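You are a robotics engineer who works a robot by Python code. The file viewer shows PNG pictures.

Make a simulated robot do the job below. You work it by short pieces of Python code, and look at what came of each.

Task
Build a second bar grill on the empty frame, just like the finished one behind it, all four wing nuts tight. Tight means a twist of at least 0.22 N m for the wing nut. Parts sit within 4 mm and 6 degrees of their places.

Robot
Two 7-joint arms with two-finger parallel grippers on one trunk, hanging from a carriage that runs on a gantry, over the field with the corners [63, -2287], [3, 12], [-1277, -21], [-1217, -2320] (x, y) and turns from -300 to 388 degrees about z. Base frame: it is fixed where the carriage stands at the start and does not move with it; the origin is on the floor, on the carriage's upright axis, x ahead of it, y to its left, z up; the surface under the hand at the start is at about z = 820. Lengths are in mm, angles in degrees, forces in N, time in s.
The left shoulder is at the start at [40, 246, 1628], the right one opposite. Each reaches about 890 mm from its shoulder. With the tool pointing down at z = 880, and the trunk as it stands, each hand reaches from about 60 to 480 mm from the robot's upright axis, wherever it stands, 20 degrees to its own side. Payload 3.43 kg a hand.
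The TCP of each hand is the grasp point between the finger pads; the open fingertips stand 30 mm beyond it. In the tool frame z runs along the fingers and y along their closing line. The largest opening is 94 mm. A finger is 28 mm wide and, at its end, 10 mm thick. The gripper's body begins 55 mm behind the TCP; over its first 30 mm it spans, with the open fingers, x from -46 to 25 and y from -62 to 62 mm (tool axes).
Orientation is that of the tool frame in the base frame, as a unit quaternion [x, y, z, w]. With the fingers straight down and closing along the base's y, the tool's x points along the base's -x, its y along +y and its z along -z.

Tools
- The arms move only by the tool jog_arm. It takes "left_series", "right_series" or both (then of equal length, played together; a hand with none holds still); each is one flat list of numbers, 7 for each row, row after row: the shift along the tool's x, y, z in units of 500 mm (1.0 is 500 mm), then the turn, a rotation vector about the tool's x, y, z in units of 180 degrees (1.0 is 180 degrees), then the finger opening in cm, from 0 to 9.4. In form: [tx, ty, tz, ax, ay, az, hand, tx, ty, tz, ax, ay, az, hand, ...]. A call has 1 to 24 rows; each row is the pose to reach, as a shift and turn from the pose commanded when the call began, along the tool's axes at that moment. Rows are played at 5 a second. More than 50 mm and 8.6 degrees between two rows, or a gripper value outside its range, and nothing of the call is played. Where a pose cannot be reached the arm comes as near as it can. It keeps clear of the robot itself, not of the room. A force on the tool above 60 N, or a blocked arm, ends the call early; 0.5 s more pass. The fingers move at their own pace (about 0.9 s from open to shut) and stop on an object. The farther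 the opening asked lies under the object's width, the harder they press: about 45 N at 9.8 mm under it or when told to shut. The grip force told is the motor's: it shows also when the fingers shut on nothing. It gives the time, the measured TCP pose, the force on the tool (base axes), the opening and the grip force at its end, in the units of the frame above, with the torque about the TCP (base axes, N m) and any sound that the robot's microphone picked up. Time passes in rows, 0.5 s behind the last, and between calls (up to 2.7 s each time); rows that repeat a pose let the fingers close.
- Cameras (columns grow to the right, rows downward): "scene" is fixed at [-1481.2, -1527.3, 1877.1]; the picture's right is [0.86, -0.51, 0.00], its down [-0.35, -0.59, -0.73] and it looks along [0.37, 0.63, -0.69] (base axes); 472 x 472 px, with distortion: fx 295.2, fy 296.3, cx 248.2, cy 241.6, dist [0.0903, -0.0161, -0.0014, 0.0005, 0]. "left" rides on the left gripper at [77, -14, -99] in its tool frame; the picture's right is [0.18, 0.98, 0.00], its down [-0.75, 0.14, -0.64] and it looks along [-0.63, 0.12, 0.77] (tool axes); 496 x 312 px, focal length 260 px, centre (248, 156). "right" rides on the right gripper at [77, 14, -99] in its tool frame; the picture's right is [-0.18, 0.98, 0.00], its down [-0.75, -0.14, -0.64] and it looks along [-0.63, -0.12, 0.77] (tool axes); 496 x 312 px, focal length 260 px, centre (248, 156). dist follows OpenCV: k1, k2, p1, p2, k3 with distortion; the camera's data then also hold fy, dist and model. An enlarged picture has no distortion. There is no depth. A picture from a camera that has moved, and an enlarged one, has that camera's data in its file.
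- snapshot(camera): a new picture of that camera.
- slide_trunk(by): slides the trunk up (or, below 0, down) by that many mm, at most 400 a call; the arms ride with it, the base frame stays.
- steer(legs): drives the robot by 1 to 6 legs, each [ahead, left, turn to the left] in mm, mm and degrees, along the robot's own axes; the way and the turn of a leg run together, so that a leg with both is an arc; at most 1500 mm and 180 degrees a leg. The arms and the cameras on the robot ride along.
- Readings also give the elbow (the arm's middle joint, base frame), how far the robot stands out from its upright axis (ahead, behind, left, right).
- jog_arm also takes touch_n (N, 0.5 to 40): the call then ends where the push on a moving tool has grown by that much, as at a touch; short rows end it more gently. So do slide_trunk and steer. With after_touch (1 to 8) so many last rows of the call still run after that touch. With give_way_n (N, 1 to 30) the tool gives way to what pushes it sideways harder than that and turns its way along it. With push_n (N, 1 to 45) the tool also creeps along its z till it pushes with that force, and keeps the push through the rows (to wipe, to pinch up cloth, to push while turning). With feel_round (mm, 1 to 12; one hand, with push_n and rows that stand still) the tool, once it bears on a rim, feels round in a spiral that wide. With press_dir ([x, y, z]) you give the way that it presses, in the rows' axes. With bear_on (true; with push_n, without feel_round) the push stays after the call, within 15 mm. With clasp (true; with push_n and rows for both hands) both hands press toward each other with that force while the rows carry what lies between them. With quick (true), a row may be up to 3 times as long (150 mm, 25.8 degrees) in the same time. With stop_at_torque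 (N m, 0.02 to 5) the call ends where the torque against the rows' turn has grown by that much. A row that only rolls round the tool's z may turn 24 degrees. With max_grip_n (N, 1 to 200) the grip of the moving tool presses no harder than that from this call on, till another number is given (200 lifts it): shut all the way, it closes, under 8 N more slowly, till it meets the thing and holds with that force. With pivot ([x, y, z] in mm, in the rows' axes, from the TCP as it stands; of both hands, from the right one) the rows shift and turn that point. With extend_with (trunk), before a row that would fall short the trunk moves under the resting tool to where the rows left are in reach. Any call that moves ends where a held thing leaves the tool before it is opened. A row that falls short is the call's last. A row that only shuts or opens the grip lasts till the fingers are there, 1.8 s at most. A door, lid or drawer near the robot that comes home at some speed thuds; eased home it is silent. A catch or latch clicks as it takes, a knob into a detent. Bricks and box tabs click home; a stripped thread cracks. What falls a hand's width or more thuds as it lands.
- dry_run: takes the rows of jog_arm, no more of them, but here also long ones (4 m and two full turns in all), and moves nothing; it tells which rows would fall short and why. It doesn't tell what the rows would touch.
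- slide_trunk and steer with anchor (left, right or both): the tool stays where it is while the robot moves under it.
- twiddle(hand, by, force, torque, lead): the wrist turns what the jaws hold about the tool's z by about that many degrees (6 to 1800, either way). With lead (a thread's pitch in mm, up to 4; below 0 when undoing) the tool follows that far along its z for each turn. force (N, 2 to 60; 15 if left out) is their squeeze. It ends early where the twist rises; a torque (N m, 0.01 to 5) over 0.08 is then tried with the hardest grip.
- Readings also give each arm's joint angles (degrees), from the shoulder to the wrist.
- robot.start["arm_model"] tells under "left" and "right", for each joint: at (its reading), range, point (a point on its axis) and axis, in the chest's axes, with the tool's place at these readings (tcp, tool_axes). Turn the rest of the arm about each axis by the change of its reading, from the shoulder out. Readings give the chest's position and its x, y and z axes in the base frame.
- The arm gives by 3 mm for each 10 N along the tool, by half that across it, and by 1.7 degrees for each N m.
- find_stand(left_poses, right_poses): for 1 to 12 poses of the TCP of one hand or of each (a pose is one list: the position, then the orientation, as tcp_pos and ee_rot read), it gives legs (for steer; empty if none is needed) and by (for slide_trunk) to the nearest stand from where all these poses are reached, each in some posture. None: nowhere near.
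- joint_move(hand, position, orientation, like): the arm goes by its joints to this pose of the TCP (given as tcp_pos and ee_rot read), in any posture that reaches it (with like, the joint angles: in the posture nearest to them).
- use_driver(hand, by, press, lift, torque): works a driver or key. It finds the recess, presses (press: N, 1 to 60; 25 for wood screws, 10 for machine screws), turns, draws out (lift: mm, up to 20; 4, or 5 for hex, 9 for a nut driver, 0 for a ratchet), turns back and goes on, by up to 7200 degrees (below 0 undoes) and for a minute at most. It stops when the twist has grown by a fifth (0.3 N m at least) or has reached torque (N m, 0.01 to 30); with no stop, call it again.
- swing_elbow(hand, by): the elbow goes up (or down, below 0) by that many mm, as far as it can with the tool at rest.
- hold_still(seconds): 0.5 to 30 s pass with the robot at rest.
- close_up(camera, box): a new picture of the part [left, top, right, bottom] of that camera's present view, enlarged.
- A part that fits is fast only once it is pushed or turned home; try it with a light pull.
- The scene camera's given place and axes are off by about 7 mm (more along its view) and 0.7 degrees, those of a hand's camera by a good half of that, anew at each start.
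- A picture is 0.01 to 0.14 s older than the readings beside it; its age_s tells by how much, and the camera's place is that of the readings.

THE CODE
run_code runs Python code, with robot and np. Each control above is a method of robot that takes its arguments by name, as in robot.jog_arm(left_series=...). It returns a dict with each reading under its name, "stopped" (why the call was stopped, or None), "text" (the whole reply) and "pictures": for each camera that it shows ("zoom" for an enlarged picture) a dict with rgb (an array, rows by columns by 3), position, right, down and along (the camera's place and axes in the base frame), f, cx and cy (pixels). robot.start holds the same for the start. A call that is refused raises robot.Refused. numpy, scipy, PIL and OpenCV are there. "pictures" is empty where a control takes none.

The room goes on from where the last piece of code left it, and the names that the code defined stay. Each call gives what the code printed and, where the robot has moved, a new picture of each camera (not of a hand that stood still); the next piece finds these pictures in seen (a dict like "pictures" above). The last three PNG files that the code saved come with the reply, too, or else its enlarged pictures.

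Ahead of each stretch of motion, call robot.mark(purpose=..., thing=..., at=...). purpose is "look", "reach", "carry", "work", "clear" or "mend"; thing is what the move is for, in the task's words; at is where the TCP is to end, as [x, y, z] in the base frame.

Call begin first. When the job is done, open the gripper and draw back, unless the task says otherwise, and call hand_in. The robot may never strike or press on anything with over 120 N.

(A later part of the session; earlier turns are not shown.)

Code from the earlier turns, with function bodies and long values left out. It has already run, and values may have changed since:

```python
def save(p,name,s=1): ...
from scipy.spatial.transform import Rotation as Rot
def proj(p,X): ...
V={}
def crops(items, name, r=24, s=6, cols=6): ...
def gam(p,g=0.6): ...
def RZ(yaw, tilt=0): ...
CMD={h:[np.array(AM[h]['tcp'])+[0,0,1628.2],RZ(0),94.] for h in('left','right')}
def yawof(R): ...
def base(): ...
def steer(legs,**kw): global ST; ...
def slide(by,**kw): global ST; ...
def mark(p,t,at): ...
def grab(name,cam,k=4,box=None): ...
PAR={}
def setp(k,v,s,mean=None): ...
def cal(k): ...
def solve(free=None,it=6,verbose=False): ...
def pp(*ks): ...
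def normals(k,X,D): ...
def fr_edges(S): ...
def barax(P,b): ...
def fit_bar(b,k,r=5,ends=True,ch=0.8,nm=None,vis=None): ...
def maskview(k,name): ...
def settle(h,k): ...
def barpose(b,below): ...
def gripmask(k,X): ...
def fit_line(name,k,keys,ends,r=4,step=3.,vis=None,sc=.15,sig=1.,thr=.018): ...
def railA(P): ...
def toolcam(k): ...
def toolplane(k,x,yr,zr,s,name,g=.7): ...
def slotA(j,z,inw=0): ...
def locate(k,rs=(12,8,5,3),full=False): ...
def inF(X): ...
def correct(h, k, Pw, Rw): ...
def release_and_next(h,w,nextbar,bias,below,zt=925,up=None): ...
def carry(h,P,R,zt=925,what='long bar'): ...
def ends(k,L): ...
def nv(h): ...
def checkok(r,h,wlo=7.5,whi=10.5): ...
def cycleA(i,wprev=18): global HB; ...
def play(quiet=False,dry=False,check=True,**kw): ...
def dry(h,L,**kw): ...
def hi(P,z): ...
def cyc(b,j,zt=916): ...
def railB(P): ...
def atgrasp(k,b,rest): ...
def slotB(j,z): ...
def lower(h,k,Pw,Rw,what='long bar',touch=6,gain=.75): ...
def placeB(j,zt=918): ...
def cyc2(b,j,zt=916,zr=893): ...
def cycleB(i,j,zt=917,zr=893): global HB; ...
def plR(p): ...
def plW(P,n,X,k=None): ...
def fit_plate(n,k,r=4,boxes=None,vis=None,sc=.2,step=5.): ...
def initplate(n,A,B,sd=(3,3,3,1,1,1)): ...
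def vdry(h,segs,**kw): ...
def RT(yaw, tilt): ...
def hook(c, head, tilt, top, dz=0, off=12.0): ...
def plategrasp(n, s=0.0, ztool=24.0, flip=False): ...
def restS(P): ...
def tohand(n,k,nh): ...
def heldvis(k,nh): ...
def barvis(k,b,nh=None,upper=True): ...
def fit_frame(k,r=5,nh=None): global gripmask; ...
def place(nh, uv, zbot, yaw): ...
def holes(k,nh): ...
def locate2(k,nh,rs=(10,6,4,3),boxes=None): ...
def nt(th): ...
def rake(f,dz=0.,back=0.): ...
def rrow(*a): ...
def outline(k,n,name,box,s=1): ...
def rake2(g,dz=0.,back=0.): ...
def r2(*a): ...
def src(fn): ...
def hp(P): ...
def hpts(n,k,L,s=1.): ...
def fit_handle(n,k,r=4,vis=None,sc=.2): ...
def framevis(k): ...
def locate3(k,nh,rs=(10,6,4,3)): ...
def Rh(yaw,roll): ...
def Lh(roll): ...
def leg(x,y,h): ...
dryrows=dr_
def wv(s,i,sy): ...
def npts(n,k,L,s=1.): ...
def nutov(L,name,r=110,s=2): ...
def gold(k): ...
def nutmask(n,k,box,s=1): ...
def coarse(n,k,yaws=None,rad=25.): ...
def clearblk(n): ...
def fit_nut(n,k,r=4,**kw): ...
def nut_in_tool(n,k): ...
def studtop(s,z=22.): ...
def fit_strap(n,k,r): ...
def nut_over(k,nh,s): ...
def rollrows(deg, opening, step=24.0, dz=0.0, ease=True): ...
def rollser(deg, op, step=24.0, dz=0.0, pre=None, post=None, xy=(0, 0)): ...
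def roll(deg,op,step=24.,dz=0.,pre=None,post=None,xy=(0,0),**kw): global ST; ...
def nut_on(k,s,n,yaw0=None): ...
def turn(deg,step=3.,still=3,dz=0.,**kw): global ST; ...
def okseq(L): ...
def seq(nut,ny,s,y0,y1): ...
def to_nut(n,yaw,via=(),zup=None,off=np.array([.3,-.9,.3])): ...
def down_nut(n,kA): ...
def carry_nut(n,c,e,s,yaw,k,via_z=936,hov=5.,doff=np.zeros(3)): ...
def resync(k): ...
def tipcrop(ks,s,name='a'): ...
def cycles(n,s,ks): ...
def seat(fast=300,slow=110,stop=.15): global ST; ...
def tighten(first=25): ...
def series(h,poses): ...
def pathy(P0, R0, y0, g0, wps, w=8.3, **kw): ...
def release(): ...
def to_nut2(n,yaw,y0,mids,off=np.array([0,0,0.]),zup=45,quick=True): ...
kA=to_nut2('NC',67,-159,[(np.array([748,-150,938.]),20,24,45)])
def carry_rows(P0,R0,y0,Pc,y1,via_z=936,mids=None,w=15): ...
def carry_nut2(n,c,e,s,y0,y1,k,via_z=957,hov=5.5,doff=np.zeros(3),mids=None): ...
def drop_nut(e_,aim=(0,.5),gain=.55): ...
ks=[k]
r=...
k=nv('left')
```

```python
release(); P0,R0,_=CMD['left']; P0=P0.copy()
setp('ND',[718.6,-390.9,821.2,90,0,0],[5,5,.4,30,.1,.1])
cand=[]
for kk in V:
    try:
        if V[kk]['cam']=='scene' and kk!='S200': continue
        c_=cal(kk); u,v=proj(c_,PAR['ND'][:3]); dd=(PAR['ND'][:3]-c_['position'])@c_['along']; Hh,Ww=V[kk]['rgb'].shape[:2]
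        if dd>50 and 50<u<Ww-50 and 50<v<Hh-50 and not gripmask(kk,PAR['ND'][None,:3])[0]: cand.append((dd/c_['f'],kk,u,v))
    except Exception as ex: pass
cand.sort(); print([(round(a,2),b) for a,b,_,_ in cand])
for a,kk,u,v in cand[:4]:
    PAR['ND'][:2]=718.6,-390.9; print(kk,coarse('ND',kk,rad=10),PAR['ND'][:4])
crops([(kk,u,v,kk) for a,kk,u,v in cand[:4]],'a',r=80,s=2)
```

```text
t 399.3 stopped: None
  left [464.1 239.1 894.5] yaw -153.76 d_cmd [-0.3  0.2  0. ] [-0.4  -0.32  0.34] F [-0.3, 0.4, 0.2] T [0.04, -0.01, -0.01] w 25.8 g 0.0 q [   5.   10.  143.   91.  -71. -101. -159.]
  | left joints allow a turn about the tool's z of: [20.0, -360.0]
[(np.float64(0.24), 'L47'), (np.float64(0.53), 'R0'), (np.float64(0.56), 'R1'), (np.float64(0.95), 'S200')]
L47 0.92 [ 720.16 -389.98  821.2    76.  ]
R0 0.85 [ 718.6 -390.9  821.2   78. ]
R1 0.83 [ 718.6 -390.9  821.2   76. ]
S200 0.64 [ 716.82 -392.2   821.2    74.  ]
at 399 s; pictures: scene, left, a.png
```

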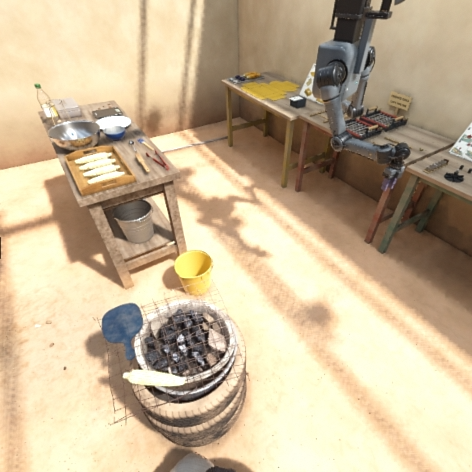

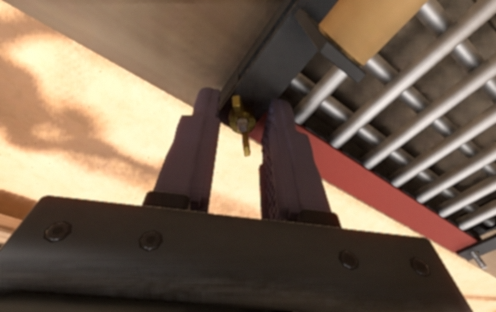

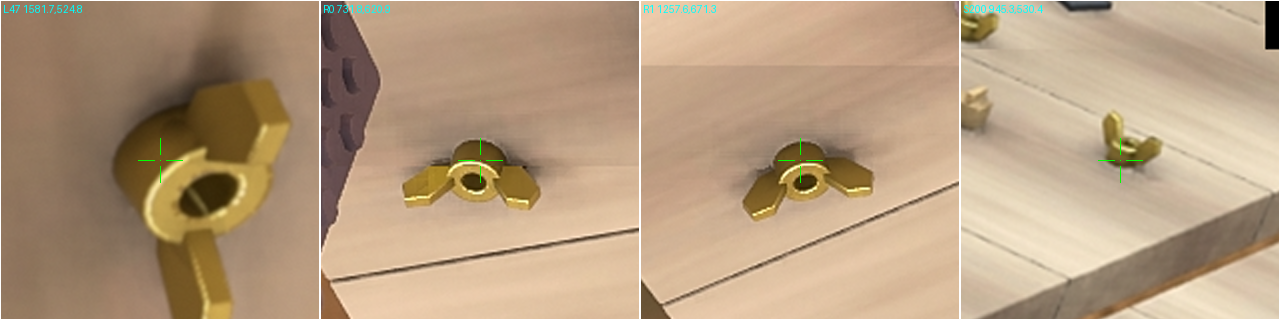

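```python
setp('ND',[719,-390.5,821.2,76.5,0,0],[5,5,.4,30,.1,.1])
y0=yawof(R0)
r=play(left=pathy(P0,R0,y0,26,[(P0+[0,0,22],y0,26,14),(P0+[0,0,52],y0+22,26,14)],blend=8))
k=nv('left'); save(V[k],'a.png',.5)
mark('reach','wing nut',[719,-390.5,852])
b=base(); r=steer([leg(5.5,b[1]-270,b[2])])
k=nv('left'); save(V[k],'b.png',.5); locate2(k,None)
```

```text
t 401.0 stopped: None
  left [465.4 239.6 947.2] yaw -132.61 d_cmd [1.3 0.5 0.7] [ 0.69  0.43 -0.85] F [-1.3, -0.7, -0.5] T [0.0, -0.01, -0.03] w 25.8 g 0.1 q [  10.   11.  142.  103.  -55. -108. -154.]
  | left joints allow a turn about the tool's z of: [20.0, -150.0]
t 403.1 stopped: None
  left [470.5 -23.9 947.2] yaw -132.61 d_cmd [0. 0. 0.] [0. 0. 0.] F [-0.2, 0.0, -0.3] T [0.02, -0.02, 0.03] w 25.8 g 0.2 q [  10.   11.  142.  103.  -55. -108. -154.]
  right [ -62.4 -970.3  971.5] yaw -95.35 d_cmd [0. 0. 0.] [0. 0. 0.] F [-0.1, -0.4, -0.6] T [0.06, -0.01, -0.06] w 36.4 g 0.1 q [  19.   -6.   21.   86.  -44. -107.   52.]
(-0.3, -385.5, -67.8, 1417.6) [4.2, -386.4, 1417.6] [[0.3824, -0.924, 0.0003], [0.924, 0.3824, -0.0001], [0.0, 0.0003, 1.0]]
L113 [11, 7, 4] pose [469.2  -23.2  946.93] yaw -132.57 minus cmd [-1.3   0.7  -0.27] [-0.02  0.08  0.04] d [-0.11  0.33 -0.09  0.03  0.01  0.03] sd [0.18 0.19 0.38 0.08 0.08 0.08]
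at 403 s; pictures: scene, right, left, a.png, b.png
```

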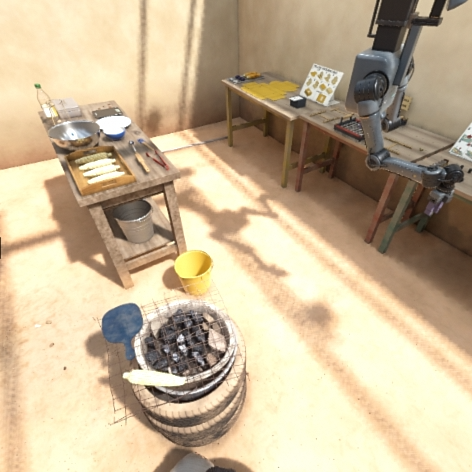

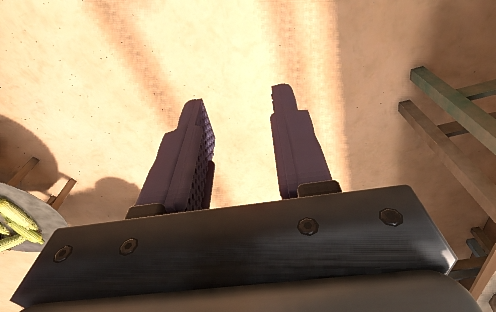

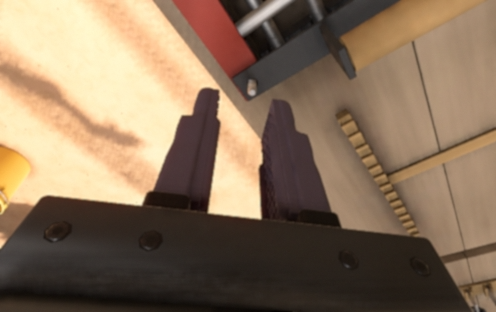

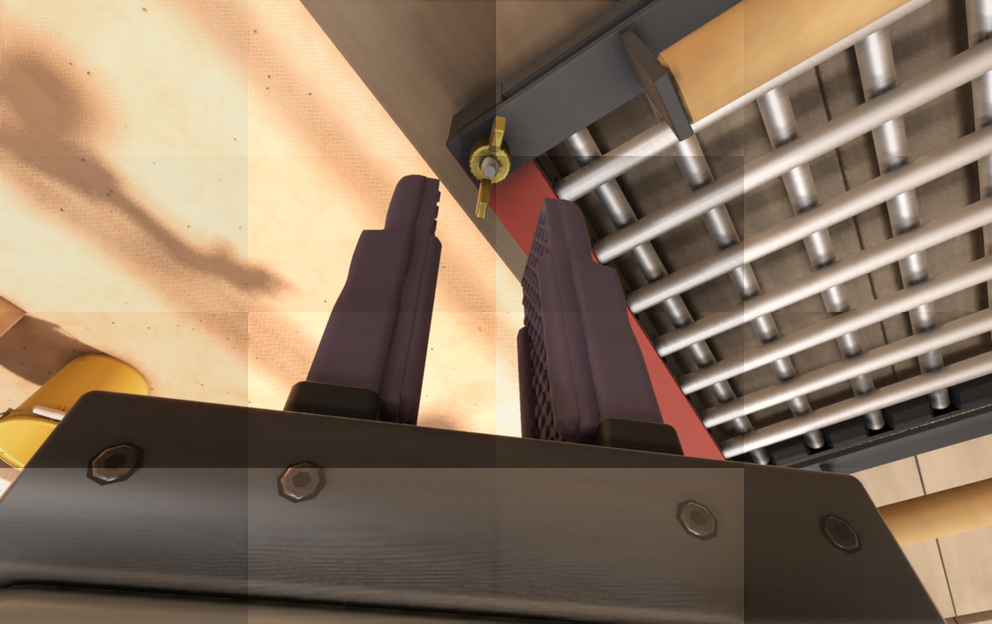

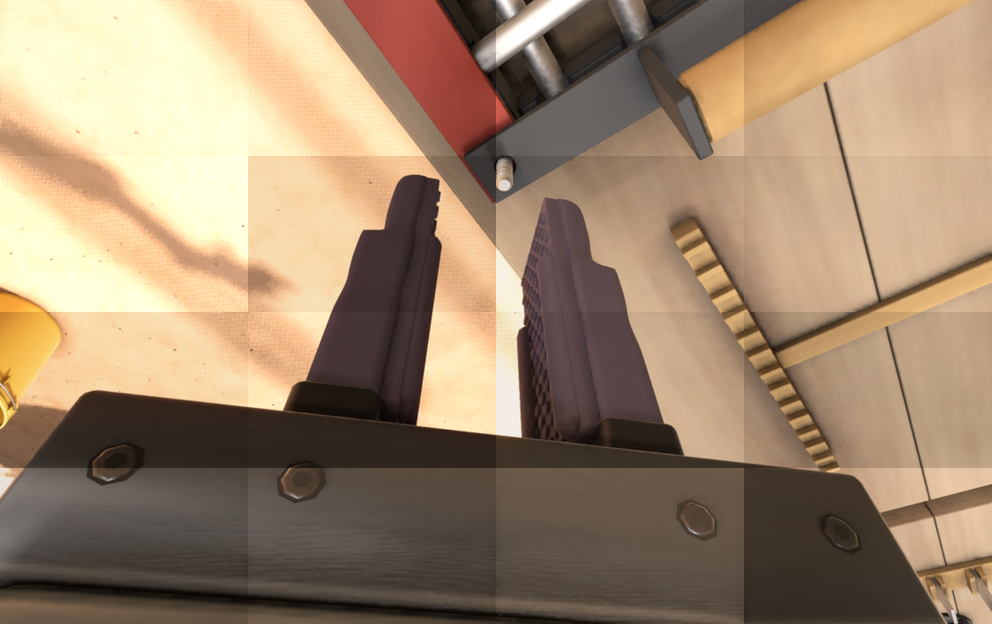

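```python
k113=k
P0,R0,_=CMD['left']; P0=P0.copy(); y0=yawof(R0); print(Rot.from_matrix(R0@RZ(y0).T).as_rotvec(degrees=True))
A=np.array([719,-390.5,884.]); n='ND'
rows=pathy(P0,R0,y0,26,[(np.array([660,-305,935.]),35,24,45),(A+[0,0,26],74.5,24,40),(A,76.5,24,14)],w=16,blend=20)
t=dryrows(rows+[(A-[0,0,32],RZ(76.5),24)])['text']; print(len(rows),t); assert t.strip().startswith('every')
mark('reach','wing nut',[719,-390.5,852])
r=play(left=rows,quick=True); assert not r['stopped']
kA=nv('left'); clearblk(n); print(coarse(n,kA,yaws=76.5+np.arange(-16,17,2.),rad=12),PAR[n])
for r_ in(6,4,3): c=fit_nut(n,kA,r_); solve(free=[n])
pp(n); nut_in_tool(n,kA); nutov([(n,kA)],'b',r=150,s=2)
```

```text
[ 0.69  0.43 -0.  ]
16 left hand would fall short: row 9, 10, 11, 12, 13, 14, 15, 16, 17 (row 9: the arm would meet the robot's body; short by 16.0 mm and 8.0 degrees; another posture of the arm reaches the last pose; with extend_with the robot looks for a place from which the rows are in reach)
Traceback (most recent call last):
  File "code154", line 6, in <module>
    t=dryrows(rows+[(A-[0,0,32],RZ(76.5),24)])['text']; print(len(rows),t); assert t.strip().startswith('every')
                                                                                   ~~~~~~~~~~~~~~~~~~~~^^^^^^^^^
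AssertionError
at 403 s; pictures: scene
```

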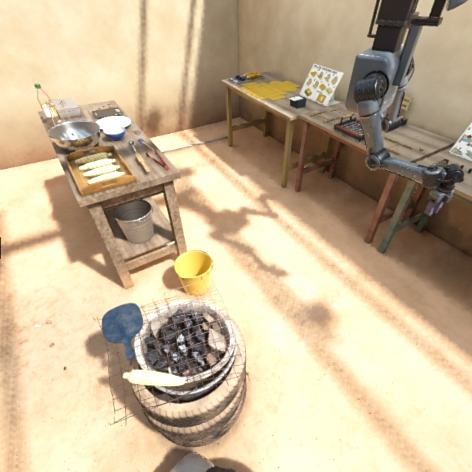

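```python
opts={'a':[(np.array([590,-110,950.]),-75,24,45),(np.array([705,-280,935.]),25,24,45)],
      'b':[(np.array([600,-110,950.]),-110,24,45),(np.array([715,-260,935.]),-20,24,45)],
      'c':[(np.array([640,-110,950.]),-70,24,45),(np.array([735,-280,935.]),25,24,45)]}
RW={}
for nm,m in opts.items():
    RW[nm]=pathy(P0,R0,y0,26,m+[(A+[0,0,26],74.5,24,40),(A,76.5,24,14)],w=16,blend=40)
    print(nm,len(RW[nm]),dryrows(RW[nm]+[(A-[0,0,32],RZ(76.5),24)])['text'][:250])
RW['d']=pathy(P0,R0,y0,26,[(np.array([680,-305,935.]),-110,24,45),(A+[0,0,26],-104,24,40),(A,-103.5,24,14)],w=8.3,blend=40)
print('d',len(RW['d']),dryrows(RW['d']+[(A-[0,0,32],RZ(-103.5),24)])['text'][:250])
```

```text
a 16 left hand would fall short: row 10, 11, 12, 13, 14, 15, 16, 17 (row 10: the arm would meet the robot's body; short by 31.0 mm and 15.0 degrees; another posture of the arm reaches the last pose; with extend_with the robot looks for a place from which 
b 18 every row is in reach
c 16 every row is in reach
d 13 every row is in reach
at 403 s; pictures: scene
```

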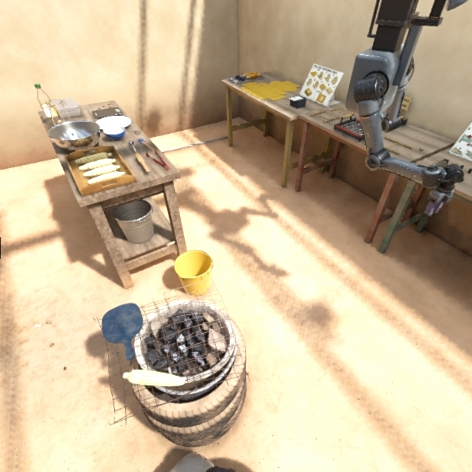

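```python
N=A-[0,0,31.5]; Pc=studtop('NR')+[0,.3,37]
for nm in 'bcd':
    ys=76.5 if nm!='d' else -103.5
    for y1 in(262,245):
        for mids in(None,[(np.array([640,-150,945.]),ys+(y1-ys)*.45,0,45)]):
            cr=carry_rows(N,RZ(ys),ys,Pc,y1,via_z=940,mids=mids)
            rows=RW[nm][1::2]+[RW[nm][-1],(N,RZ(ys),24)]+cr[1::2][:11]+[cr[-1],(Pc-[0,0,20],RZ(y1),0)]
            print(nm,y1,mids is not None,len(rows),dryrows(rows)['text'][:170])
```

```text
b 262 False 21 left hand would fall short: row 18, 19, 20, 21 (row 18: joint 5, 7 at its end (1 is at the shoulder); short by 27.0 mm and 113.0 degrees; another posture of the arm reach
b 262 True 22 left hand would fall short: row 18, 19, 20, 21, 22 (row 18: joint 5, 7 at its end (1 is at the shoulder); short by 24.0 mm and 126.0 degrees; another posture of the arm r
b 245 False 21 left hand would fall short: row 18, 19, 20, 21 (row 18: joint 5, 7 at its end (1 is at the shoulder); short by 31.0 mm and 129.0 degrees; another posture of the arm reach
b 245 True 22 left hand would fall short: row 19, 20, 21, 22 (row 19: joint 3, 7 at its end (1 is at the shoulder); short by 21.0 mm and 137.0 degrees; another posture of the arm reach
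c 262 False 20 left hand would fall short: row 17, 18, 19, 20 (row 17: joint 5, 7 at its end (1 is at the shoulder); short by 27.0 mm and 113.0 degrees; another posture of the arm reach
c 262 True 21 left hand would fall short: row 17, 18, 19, 20, 21 (row 17: joint 5, 7 at its end (1 is at the shoulder); short by 24.0 mm and 126.0 degrees; another posture of the arm r
c 245 False 20 left hand would fall short: row 17, 18, 19, 20 (row 17: joint 5, 7 at its end (1 is at the shoulder); short by 31.0 mm and 129.0 degrees; another posture of the arm reach
c 245 True 21 left hand would fall short: row 18, 19, 20, 21 (row 18: joint 3, 7 at its end (1 is at the shoulder); short by 21.0 mm and 137.0 degrees; another posture of the arm reach
d 262 False 21 left hand would fall short: row 15, 16, 17, 18, 19, 20 (row 15: joint 5, 7 at its end (1 is at the shoulder); short by 39.0 mm and 30.0 degrees; another posture of the ar
d 262 True 21 left hand would fall short: row 15, 16, 17, 18, 19, 20 (row 15: joint 5, 7 at its end (1 is at the shoulder); short by 13.0 mm and 11.0 degrees; another posture of the ar
d 245 False 21 left hand would fall short: row 15, 16, 17, 18, 19, 20 (row 15: joint 5, 7 at its end (1 is at the shoulder); short by 37.0 mm and 28.0 degrees; another posture of the ar
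d 245 True 21 left hand would fall short: row 15, 16, 17, 18, 19, 20 (row 15: joint 5, 7 at its end (1 is at the shoulder); short by 10.0 mm and 9.0 degrees; another posture of the arm
at 403 s; pictures: scene
```

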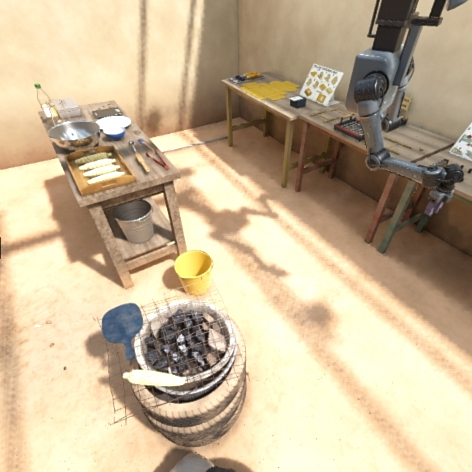

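```python
def dry_pure(rows):
    P0,R0,_=CMD['left']; y=yawof(R0); Rz=RZ(y); L=[]; acc=0; yp=y
    for p,R,g in rows:
        acc+=(yawof(R)-yp+180)%360-180; yp=yawof(R); L+=list(Rz.T@(p-P0)/500)+[0,0,-acc/180,2.2]
    return robot.dry_run(left_series=[float(x) for x in L])['text']
for nm in 'bcd':
    ys=76.5 if nm!='d' else -103.5
    for y1 in(262,245):
        for mids in(None,[(np.array([640,-150,945.]),ys+(y1-ys)*.45,0,45)]):
            cr=carry_rows(N,RZ(ys),ys,Pc,y1,via_z=940,mids=mids)
            rows=RW[nm][1::2]+[RW[nm][-1],(N,RZ(ys),24)]+cr[1::2][:11]+[cr[-1],(Pc-[0,0,20],RZ(y1),0)]
            print(nm,y1,mids is not None,len(rows),dry_pure(rows)[:170])
```

```text
b 262 False 21 every row is in reach
b 262 True 22 every row is in reach
b 245 False 21 every row is in reach
b 245 True 22 every row is in reach
c 262 False 20 every row is in reach
c 262 True 21 every row is in reach
c 245 False 20 every row is in reach
c 245 True 21 every row is in reach
d 262 False 21 left hand would fall short: row 12, 13, 14, 15, 16, 17, 18 (row 12: the arm would meet the robot's body; short by 10.0 mm and 7.0 degrees; another posture of the arm reac
d 262 True 21 left hand would fall short: row 13, 14, 15, 16, 17, 18 (row 13: the arm would meet the robot's body; short by 55.0 mm and 29.0 degrees; another posture of the arm reaches
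d 245 False 21 left hand would fall short: row 12, 13, 14, 15, 16, 17, 18, 19 (row 12: the arm would meet the robot's body; short by 8.0 mm and 6.0 degrees; another posture of the arm r
d 245 True 21 left hand would fall short: row 13, 14, 15, 16, 17, 18, 19 (row 13: the arm would meet the robot's body; short by 56.0 mm and 28.0 degrees; another posture of the arm rea
at 403 s; pictures: scene
```

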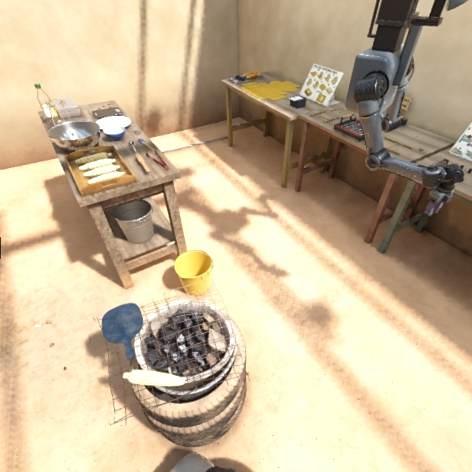

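```python
rows=pathy(P0,R0,y0,26,[(np.array([600,-115,955.]),-108,24,45),(np.array([718,-260,935.]),-18,24,45),(A+[0,0,26],74.5,24,40),(A,76.5,24,14)],w=16,blend=40)
for p in rows[:4]: print(p[0])
mark('reach','wing nut',[719,-390.5,852])
r=play(left=rows,quick=True); assert not r['stopped']; print(r['left_elbow'])
kA=nv('left'); clearblk(n); print(coarse(n,kA,yaws=76.5+np.arange(-16,17,2.),rad=12),PAR[n])
for r_ in(6,4,3): c=fit_nut(n,kA,r_); solve(free=[n])
pp(n); nut_in_tool(n,kA); nutov([(n,kA)],'b',r=150,s=2)
```

```text
[489.55 -37.3  948.35]
[524.18 -61.66 950.43]
[558.81 -86.02 952.52]
[ 592.4  -111.79  953.61]
t 407.7 stopped: None
  left [ 718.2 -388.8  883.3] yaw 76.35 d_cmd [-0.8  1.7 -0.7] [-0.05  0.25 -0.15] F [0.1, 0.0, 0.1] T [-0.01, 0.01, 0.01] w 24.5 g 0.0 q [ 11.  15.  52.  72.  49. -90.  42.]
  | left joints allow a turn about the tool's z of: [360.0, -230.0]
[377.6, -362.9, 1107.4]
0.89 [ 719.72 -391.21  821.2    76.5     0.      0.  ]
ND [ 719.74 -391.3   821.42   77.08   -0.01   -0.03] +- [0.04 0.16 0.31 0.16 0.1  0.1 ]
  nut bottom in tool [ 2.04 -3.1  62.17] yaw,pitch,roll [0.76 0.05 0.25]
at 408 s; pictures: scene, left, b.png
```

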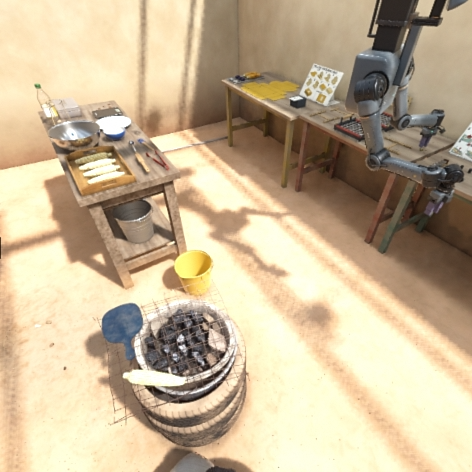

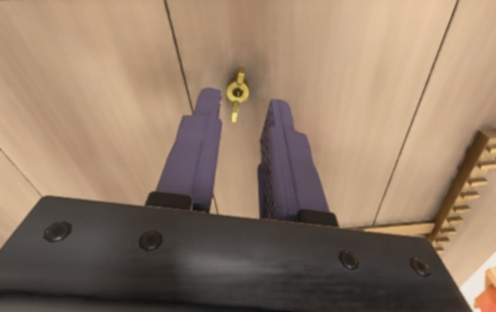

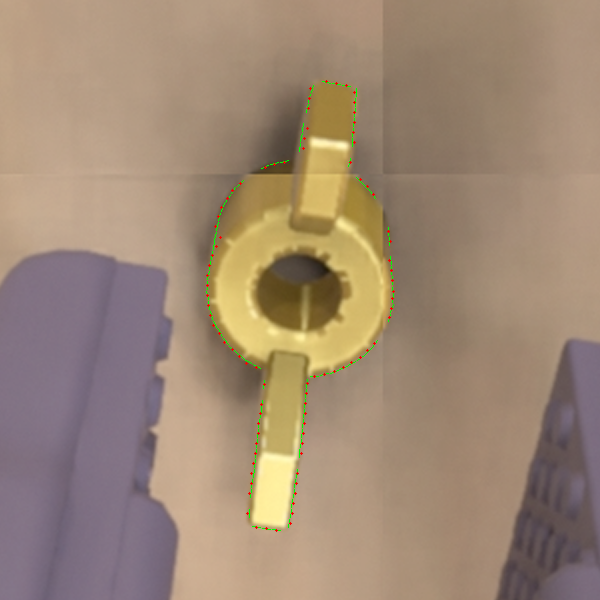

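```python
k,c,e=down_nut('ND',kA)
P0,R0,_=CMD['left']; Pc=studtop('NR')+[0,.3,37]
for y1 in(264,250):
    for mids in(None,[(np.array([650,-150,945.]),77+(y1-77)*.4,0,45)]):
        cr=carry_rows(P0,R0,yawof(R0),Pc,y1,via_z=940,mids=mids); print(y1,mids is not None,len(cr),dryrows(cr+[(Pc-[0,0,20],RZ(y1),0)])['text'][:200])
```

```text
t 409.6 stopped: None
  left [ 719.8 -392.6  851.7] yaw 77.34 d_cmd [-1.48  0.61 -1.62] [-0.27  0.01  0.08] F [-0.6, 0.1, 0.6] T [0.03, 0.0, 0.03] w 24.5 g 0.1 q [ 15.  14.  57.  65.  45. -82.  42.]
  | left joints allow a turn about the tool's z of: [360.0, -230.0]
ND [ 719.42 -391.84  821.49   77.27   -0.03   -0.07] +- [0.29 0.32 0.29 0.12 0.1  0.09]
  nut bottom in tool [-0.32  0.53 30.81] yaw,pitch,roll [-0.04  0.22 -0.2 ]
264 False 17 every row is in reach
264 True 19 every row is in reach
250 False 17 every row is in reach
250 True 18 every row is in reach
at 410 s; pictures: scene, left, b.png
```

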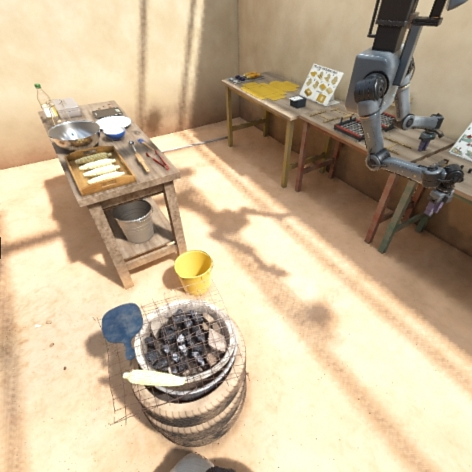

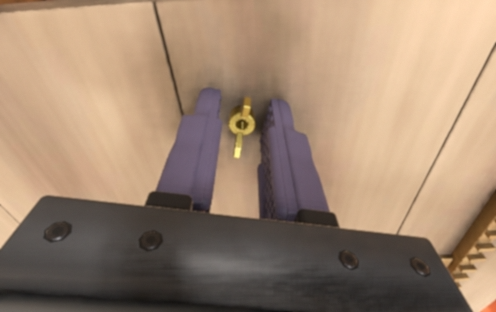

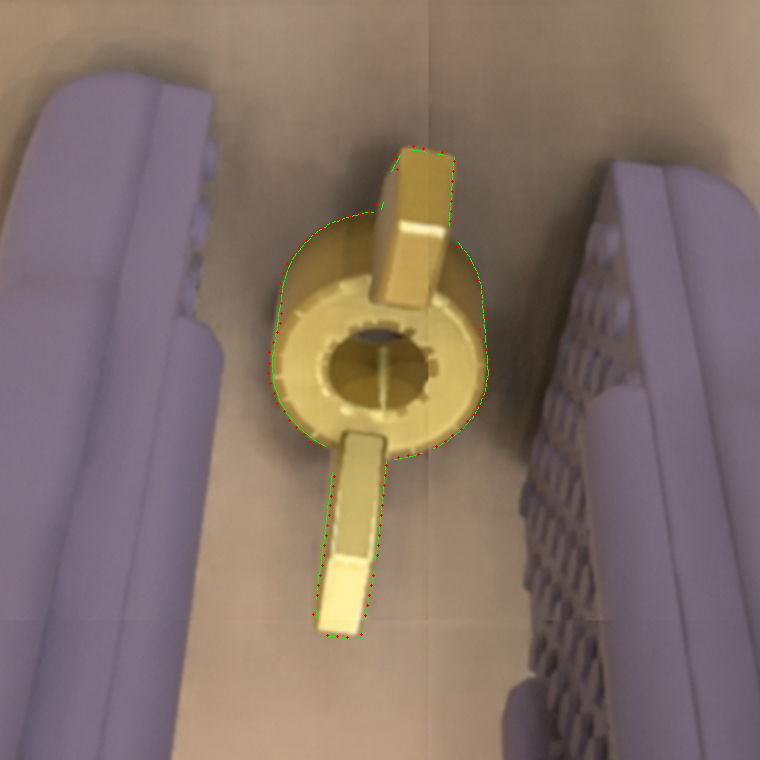

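```python
k,e_=carry_nut2('ND',c,e,'NR',77,264,k,via_z=945,doff=np.array([.5,0,.6]))
u,v=proj(cal(k113),studtop('NR')); crops([(gam(V[k113],.8),u,v,'NR')],'c',r=60,s=5)
```

```text
t 410.9 stopped: None
  left [ 720.  -392.4  852.9] yaw 77.34 d_cmd [-1.28  0.81 -0.42] [-0.27  0.01  0.08] F [0.0, -0.3, 0.4] T [0.03, 0.01, 0.02] w 13.3 g 16.3 q [ 15.  13.  57.  66.  45. -82.  42.]
  | left joints allow a turn about the tool's z of: [360.0, -230.0]
t 414.9 stopped: None
  left [470.6 -29.6 913.6] yaw -96.00 d_cmd [-1.45  1.77  0.  ] [-0.24  0.09 -0.  ] F [-1.3, 0.9, -0.2] T [0.0, 0.0, 0.0] w 13.3 g 16.4 q [ -13.   -2.   97.   96.   68. -105.  167.]
  | left joints allow a turn about the tool's z of: [360.0, -10.0]
18 [235.8, -247.0, 1087.1]
L116 [25, 38, 21] pose [470.27 -30.17 912.65] yaw -95.99 minus cmd [-1.78  1.2  -0.95] [-0.3   0.11  0.01] d [ 0.36 -0.64 -0.35 -0.    0.03 -0.05] sd [0.13 0.14 0.25 0.08 0.07 0.06]
NDh [ -0.33  -0.45 -31.43  -0.05   0.41  -1.04] +- [0.18 0.09 0.26 0.15 0.43 0.39]
66 nut bottom minus stud top (frame axes) [-0.4   0.    4.36] lean [-0.86  0.84]
at 415 s; pictures: scene, left, a.png, b.png, c.png
```

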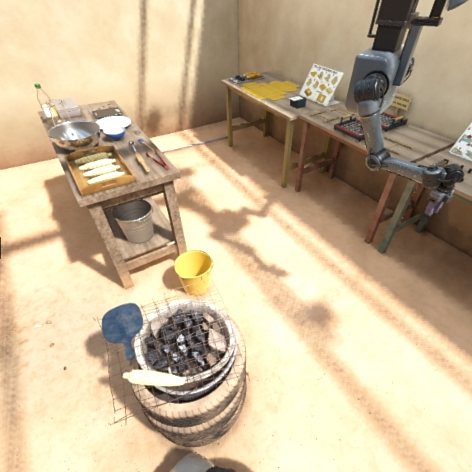

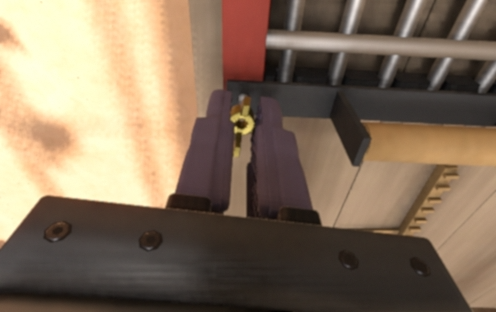

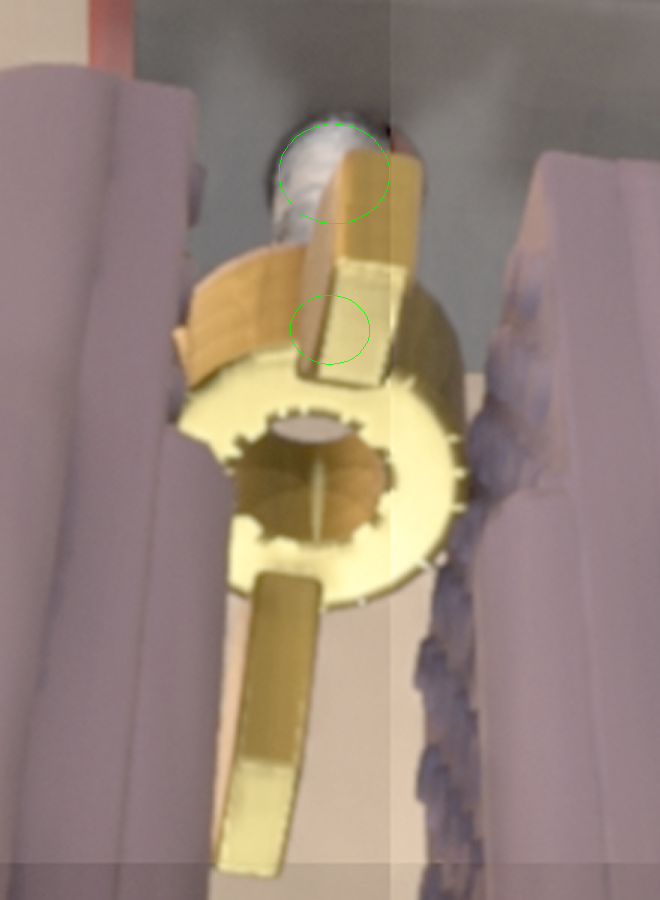

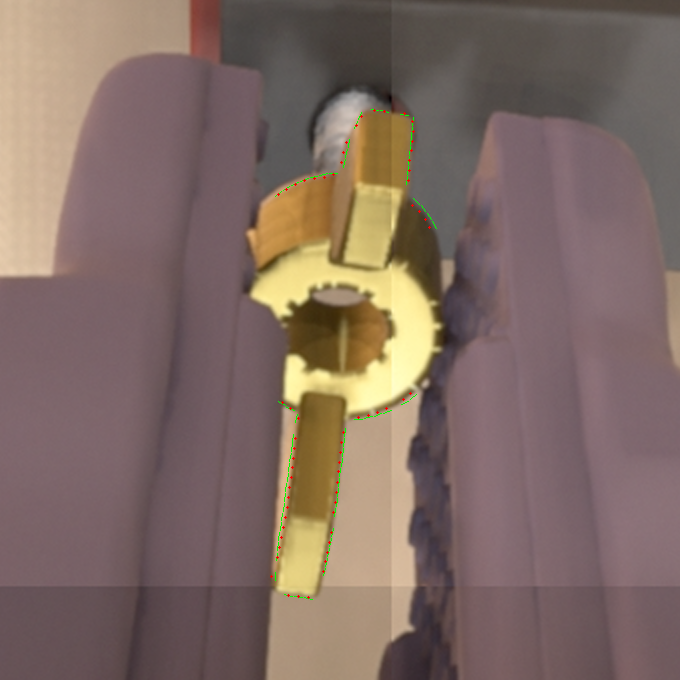

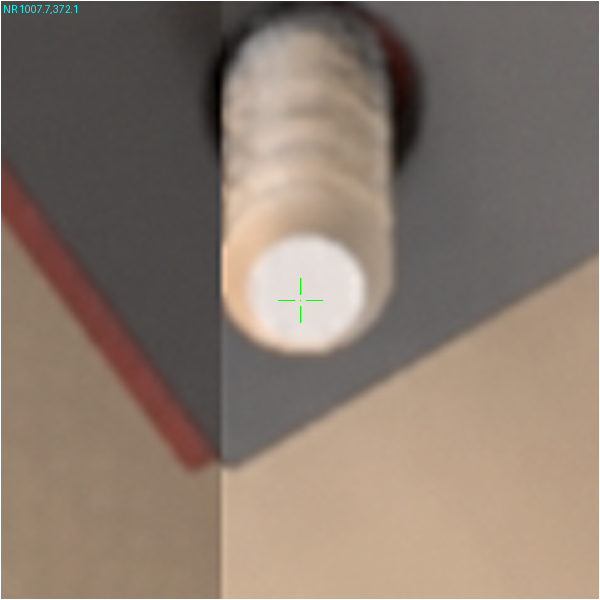

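```python
P0,R0,_=CMD['left']; P0=P0.copy(); dv=np.array([.1,.15,0]); h=e_[2]
mark('carry','wing nut',P0+dv-[0,0,h+9.5])
r=play(left=[(P0+dv-[0,0,d_],R0,0) for d_ in [h*.45,h-.7,h+.5,h+1.5,h+2.7,h+4.5,h+6.5,h+8,h+9,h+10,h+11,h+12]],touch_n=5.5)
if r['stopped']: CMD['left'][0]=np.array(r['left_tcp_pos'])
k=nv('left'); e_=nut_over(k,'NDh','NR')
print(robot.dry_run(left_series=rollser(399,0))['text'][:300])
```

```text
t 417.7 stopped: stopped in row 12 (left hand): the force on the tool changed by as much as was asked; the commanded pose now lies on the row's line, as far along as the tool got
  left [470.8 -28.8 899.3] yaw -96.08 d_cmd [-1.35  2.42  2.06] [-0.24  0.09 -0.08] F [0.3, 0.6, 0.4] T [0.0, -0.04, -0.01] w 13.3 g 16.3 q [ -11.   -1.   99.   93.   68. -102.  164.]
  | left joints allow a turn about the tool's z of: [360.0, -10.0] | stopped in row 12 (left hand): the force on the tool changed by as much as was asked; the commanded pose now lies on the row's line, as far along as the tool got
L117 [23, 35, 18] pose [470.92 -29.82 899.76] yaw -96.09 minus cmd [ 0.12 -1.02  0.46] [-0.28  0.05 -0.09] d [ 0.71 -0.6  -0.12 -0.01  0.   -0.04] sd [0.12 0.13 0.24 0.08 0.07 0.06]
NDh [ -0.17  -0.26 -31.58   1.05   1.07  -1.81] +- [0.18 0.08 0.29 0.29 0.42 0.42]
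57 nut bottom minus stud top (frame axes) [ 0.12  0.52 -8.68] lean [-1.62  1.55]
every row is in reach
at 418 s; pictures: scene, left, a.png, b.png
```

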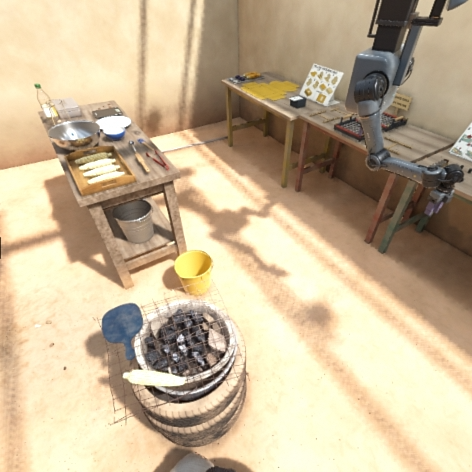

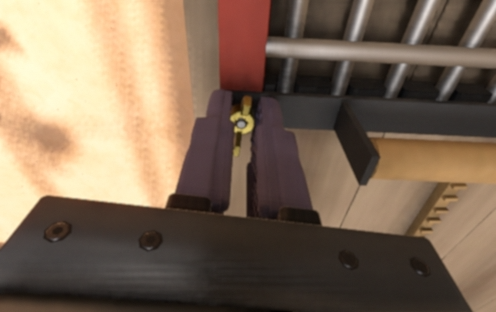

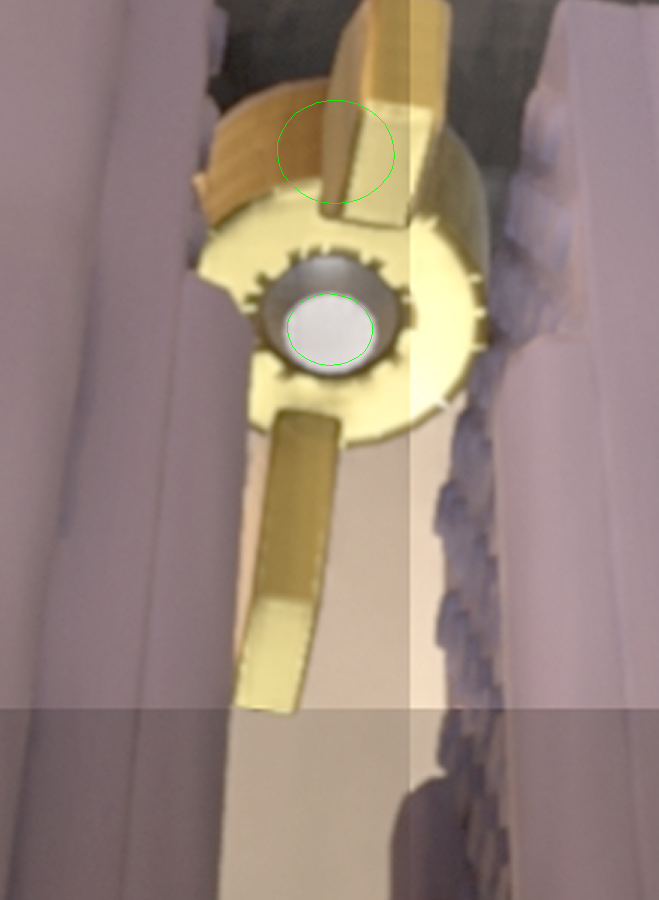

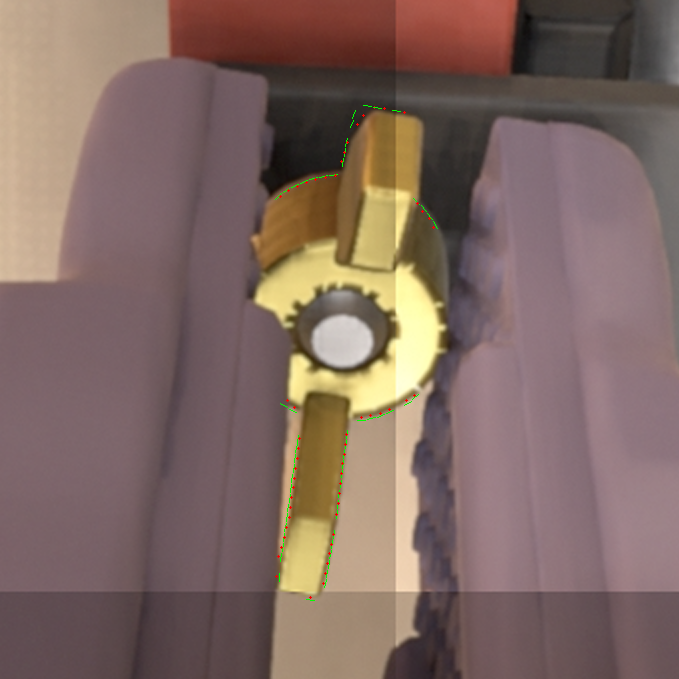

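```python
ks=[k]; mark('work','wing nut',studtop('NR')+[0,0,31.5-14])
r=roll(383,0,push_n=3,stop_at_torque=.15); assert not r['stopped']
k=nv('left'); ks.append(k); e_=nut_on(k,'NR','N4',yawof(CMD['left'][1])+19); tipcrop(ks,'NR')
lag=(PAR['N4'][3]-yawof(CMD['left'][1])+90)%180-90
if lag>12 and e_[2]<-9.5: r=cycles(2,'NR',ks)
```

```text
t 422.2 stopped: None
  left [471.3 -32.3 898.3] yaw -118.98 d_cmd [0. 0. 0.] [0. 0. 0.] F [-0.2, -5.5, 3.2] T [-0.16, 0.1, 0.05] w 12.6 g 18.2 q [   7.   13.  146.   90.  -81. -105. -117.]
  | left joints allow a turn about the tool's z of: [50.0, -360.0]
L118 [22, 3, 6] pose [470.44 -31.   898.07] yaw -118.88 minus cmd [-0.86  1.3  -0.23] [-0.03  0.02  0.09] d [-0.06  0.15 -0.37  0.01  0.04  0.05] sd [0.11 0.16 0.23 0.08 0.07 0.07]
  N4 46 bottom minus stud top [ -0.11   0.38 -11.56] +- [0.12 0.28 0.48] yaw -99.3 lag 19.6 in tool [ 0.98  0.08 32.76]
t 429.6 stopped: None
  left [471.6 -30.6 899. ] yaw -119.17 d_cmd [0. 0. 0.] [0. 0. 0.] F [2.3, -0.6, 0.9] T [-0.03, -0.07, 0.0] w 12.6 g 19.4 q [ -10.   -1.  100.   94.   68. -101.  141.]
  | left joints allow a turn about the tool's z of: [360.0, -40.0]
t 433.1 stopped: None
  left [472.1 -30.6 898.3] yaw -119.17 d_cmd [0. 0. 0.] [0. 0. 0.] F [1.6, -5.2, 1.4] T [-0.02, 0.0, 0.05] w 12.6 g 19.3 q [   5.    6.  138.   95.  -59.  -99. -131.]
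  | left joints allow a turn about the tool's z of: [50.0, -360.0]
L119 [19, 5, 7] pose [470.77 -29.73 897.74] yaw -119.08 minus cmd [-1.33  0.87 -0.56] [-0.06  0.03  0.09] d [-0.5   0.25 -0.19  0.    0.05  0.05] sd [0.11 0.15 0.24 0.08 0.07 0.07]
t 439.9 stopped: None
  left [472.2 -30.6 897.8] yaw -119.07 d_cmd [0. 0. 0.] [0. 0. 0.] F [1.7, -0.3, 0.3] T [-0.04, 0.04, -0.02] w 12.6 g 19.7 q [ -10.   -1.  100.   93.   69. -101.  140.]
  | left joints allow a turn about the tool's z of: [360.0, -40.0]
t 443.5 stopped: None
  left [472.1 -29.4 896.3] yaw -118.66 d_cmd [0. 0. 0.] [0. 0. 0.] F [0.7, -3.6, 1.7] T [0.0, -0.03, 0.01] w 12.6 g 20.1 q [   5.    6.  138.   94.  -60.  -99. -130.]
  | left joints allow a turn about the tool's z of: [50.0, -360.0]
L120 [18, 9, 8] pose [471.42 -29.77 895.28] yaw -118.71 minus cmd [-0.68 -0.37 -1.02] [-0.06  0.03 -0.05] d [-0.25 -0.37 -0.29 -0.02  0.03 -0.05] sd [0.11 0.16 0.25 0.08 0.07 0.07]
at 443 s; pictures: scene, left, a.png
```

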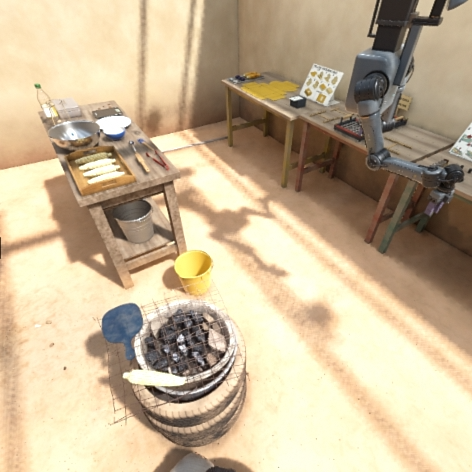

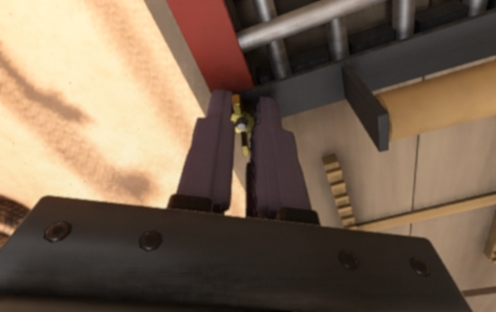

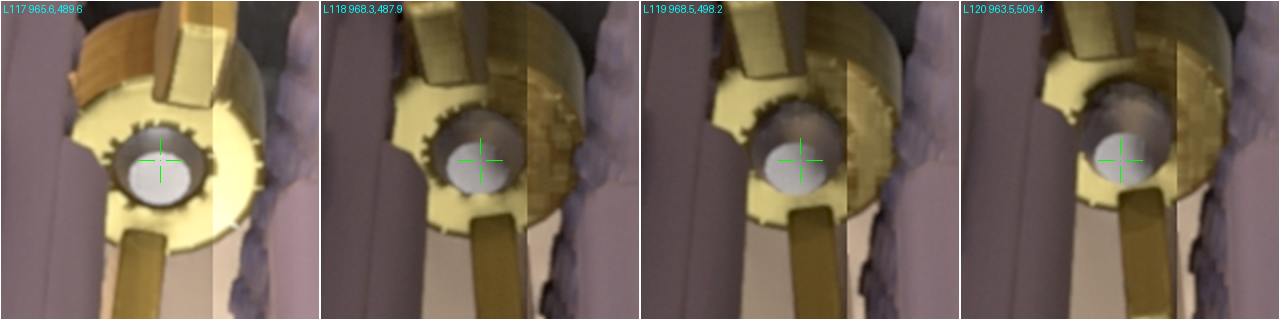

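```python
r=roll(-360,43,pre=43,post=0,dz=-.3); checkok(r,'left',11,16)
r=seat(fast=300,slow=92)
if r['stopped']: r=tighten(25)
k=nv('left'); ks.append(k); e_=nut_on(k,'NR','N4',yawof(CMD['left'][1])+19); tipcrop(ks,'NR'); print(r['text'][-250:])
```

```text
t 450.9 stopped: None
  left [471.8 -29.1 895.7] yaw -118.82 d_cmd [0. 0. 0.] [0. 0. 0.] F [2.9, -1.0, -0.3] T [0.02, -0.06, 0.04] w 12.7 g 17.9 q [  -9.   -1.  101.   93.   68. -100.  141.]
  | left joints allow a turn about the tool's z of: [360.0, -40.0]
t 456.0 stopped: stopped in row 23 (left hand): the torque grew by the amount asked; the commanded pose is now the measured one
  left [472.  -29.9 896.1] yaw -135.59 d_cmd [0. 0. 0.] [0. 0. 0.] F [0.3, -1.2, 1.5] T [-0.06, -0.05, -0.13] w 12.6 g 17.1 q [   5.    7.  140.   94.  -63. -100. -145.]
  | left joints allow a turn about the tool's z of: [40.0, -360.0] | stopped in row 23 (left hand): the torque grew by the amount asked; the commanded pose is now the measured one
turned (mod 360) 16.76942381941099
t 460.3 stopped: None
  left [472.1 -30.1 896.1] yaw -159.27 d_cmd [0. 0. 0.] [0. 0. 0.] F [-0.2, 0.2, -0.7] T [0.16, -0.17, 0.4] w 13.0 g 19.0 q [   5.    9.  141.   92.  -70. -101. -164.]
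  | left joints allow a turn about the tool's z of: [10.0, -360.0]
L121 [12, 12, 2] pose [471.85 -30.17 895.43] yaw -159.18 minus cmd [-0.25 -0.07 -0.67] [-0.05 -0.01  0.08] d [ 0.33 -0.16 -0.31 -0.01 -0.    0.  ] sd [0.16 0.11 0.31 0.08 0.08 0.07]
  N4 39 bottom minus stud top [  0.29  -0.19 -15.91] +- [0.28 0.2  0.52] yaw -137.9 lag 21.3 in tool [-0.74  0.37 34.48]
-360.0]
trunk travel left (down, up): [-571.0, 210.0]
robot x, y, heading: [-0.3, -386.0, -67.8]
stands out: [565.0, 224.0, 673.0, 371.0]
chest position: [4.9, -386.6, 1418.2]
chest axes: [[0.3824, -0.924, 0.0], [0.924, 0.3824, 0.0], [0.0, 0.0, 1.0]]
at 460 s; pictures: scene, left, a.png
```

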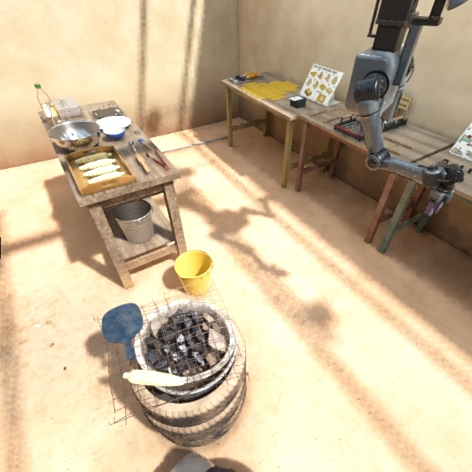

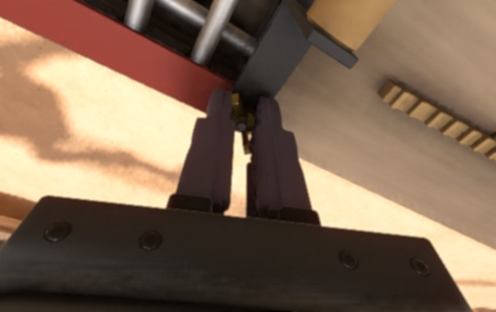

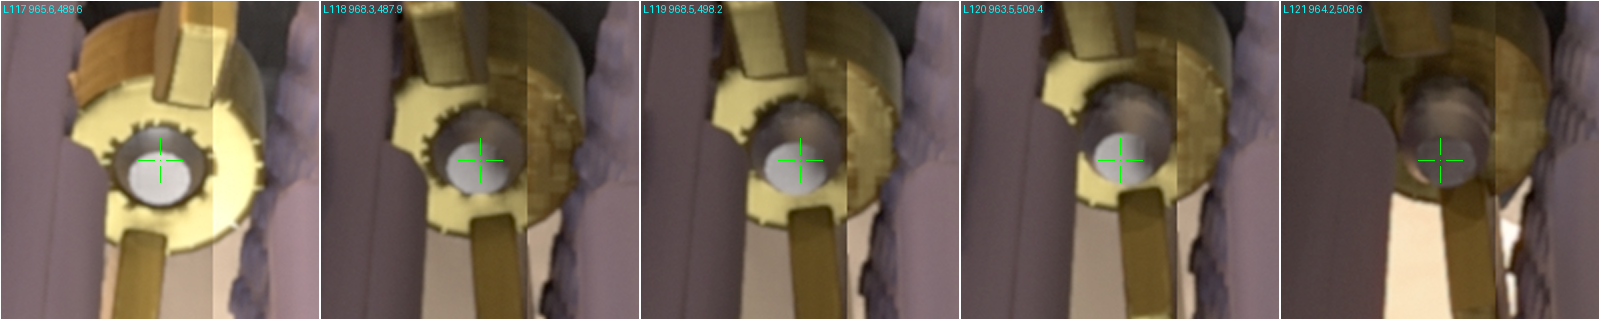

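```python
P0,R0,_=CMD['left']; mark('clear','wing nut',P0+[0,0,195])
r=play(left=[(P0,R0,44)]); assert r['left_gripper_width']>35
r=slide(195)
k=nv('left'); save(gam(V[k],.8),'a.png',.5)
g=grab('Send','scene'); save(g,'b.png',1)
```

```text
t 461.3 stopped: None
  left [472.1 -30.2 896.1] yaw -160.08 d_cmd [ 0.  -0.1  0. ] [-0.13  0.09 -0.81] F [0.1, -0.3, -0.3] T [0.01, -0.01, 0.01] w 44.1 g 0.1 q [   5.    9.  141.   92.  -70. -101. -164.]
  | left joints allow a turn about the tool's z of: [10.0, -360.0]
t 464.2 stopped: None
  left [ 473.   -29.9 1091.9] yaw -160.08 d_cmd [0.9 0.2 0.8] [-0.11 -0.02 -0.81] F [0.3, 0.1, 0.0] T [0.03, -0.04, 0.0] w 44.1 g 0.2 q [   6.    9.  142.   92.  -70. -101. -165.]
  right [ -62.8 -969.8 1166.1] yaw -95.35 d_cmd [-0.4  0.5 -0.4] [0. 0. 0.] F [-0.3, 0.0, -0.2] T [0.01, -0.01, -0.02] w 36.4 g 0.1 q [  19.   -6.   21.   86.  -44. -107.   53.]
(-0.3, -386.0, -67.8, 1612.5)
at 464 s; pictures: scene, right, left, a.png, b.png
```

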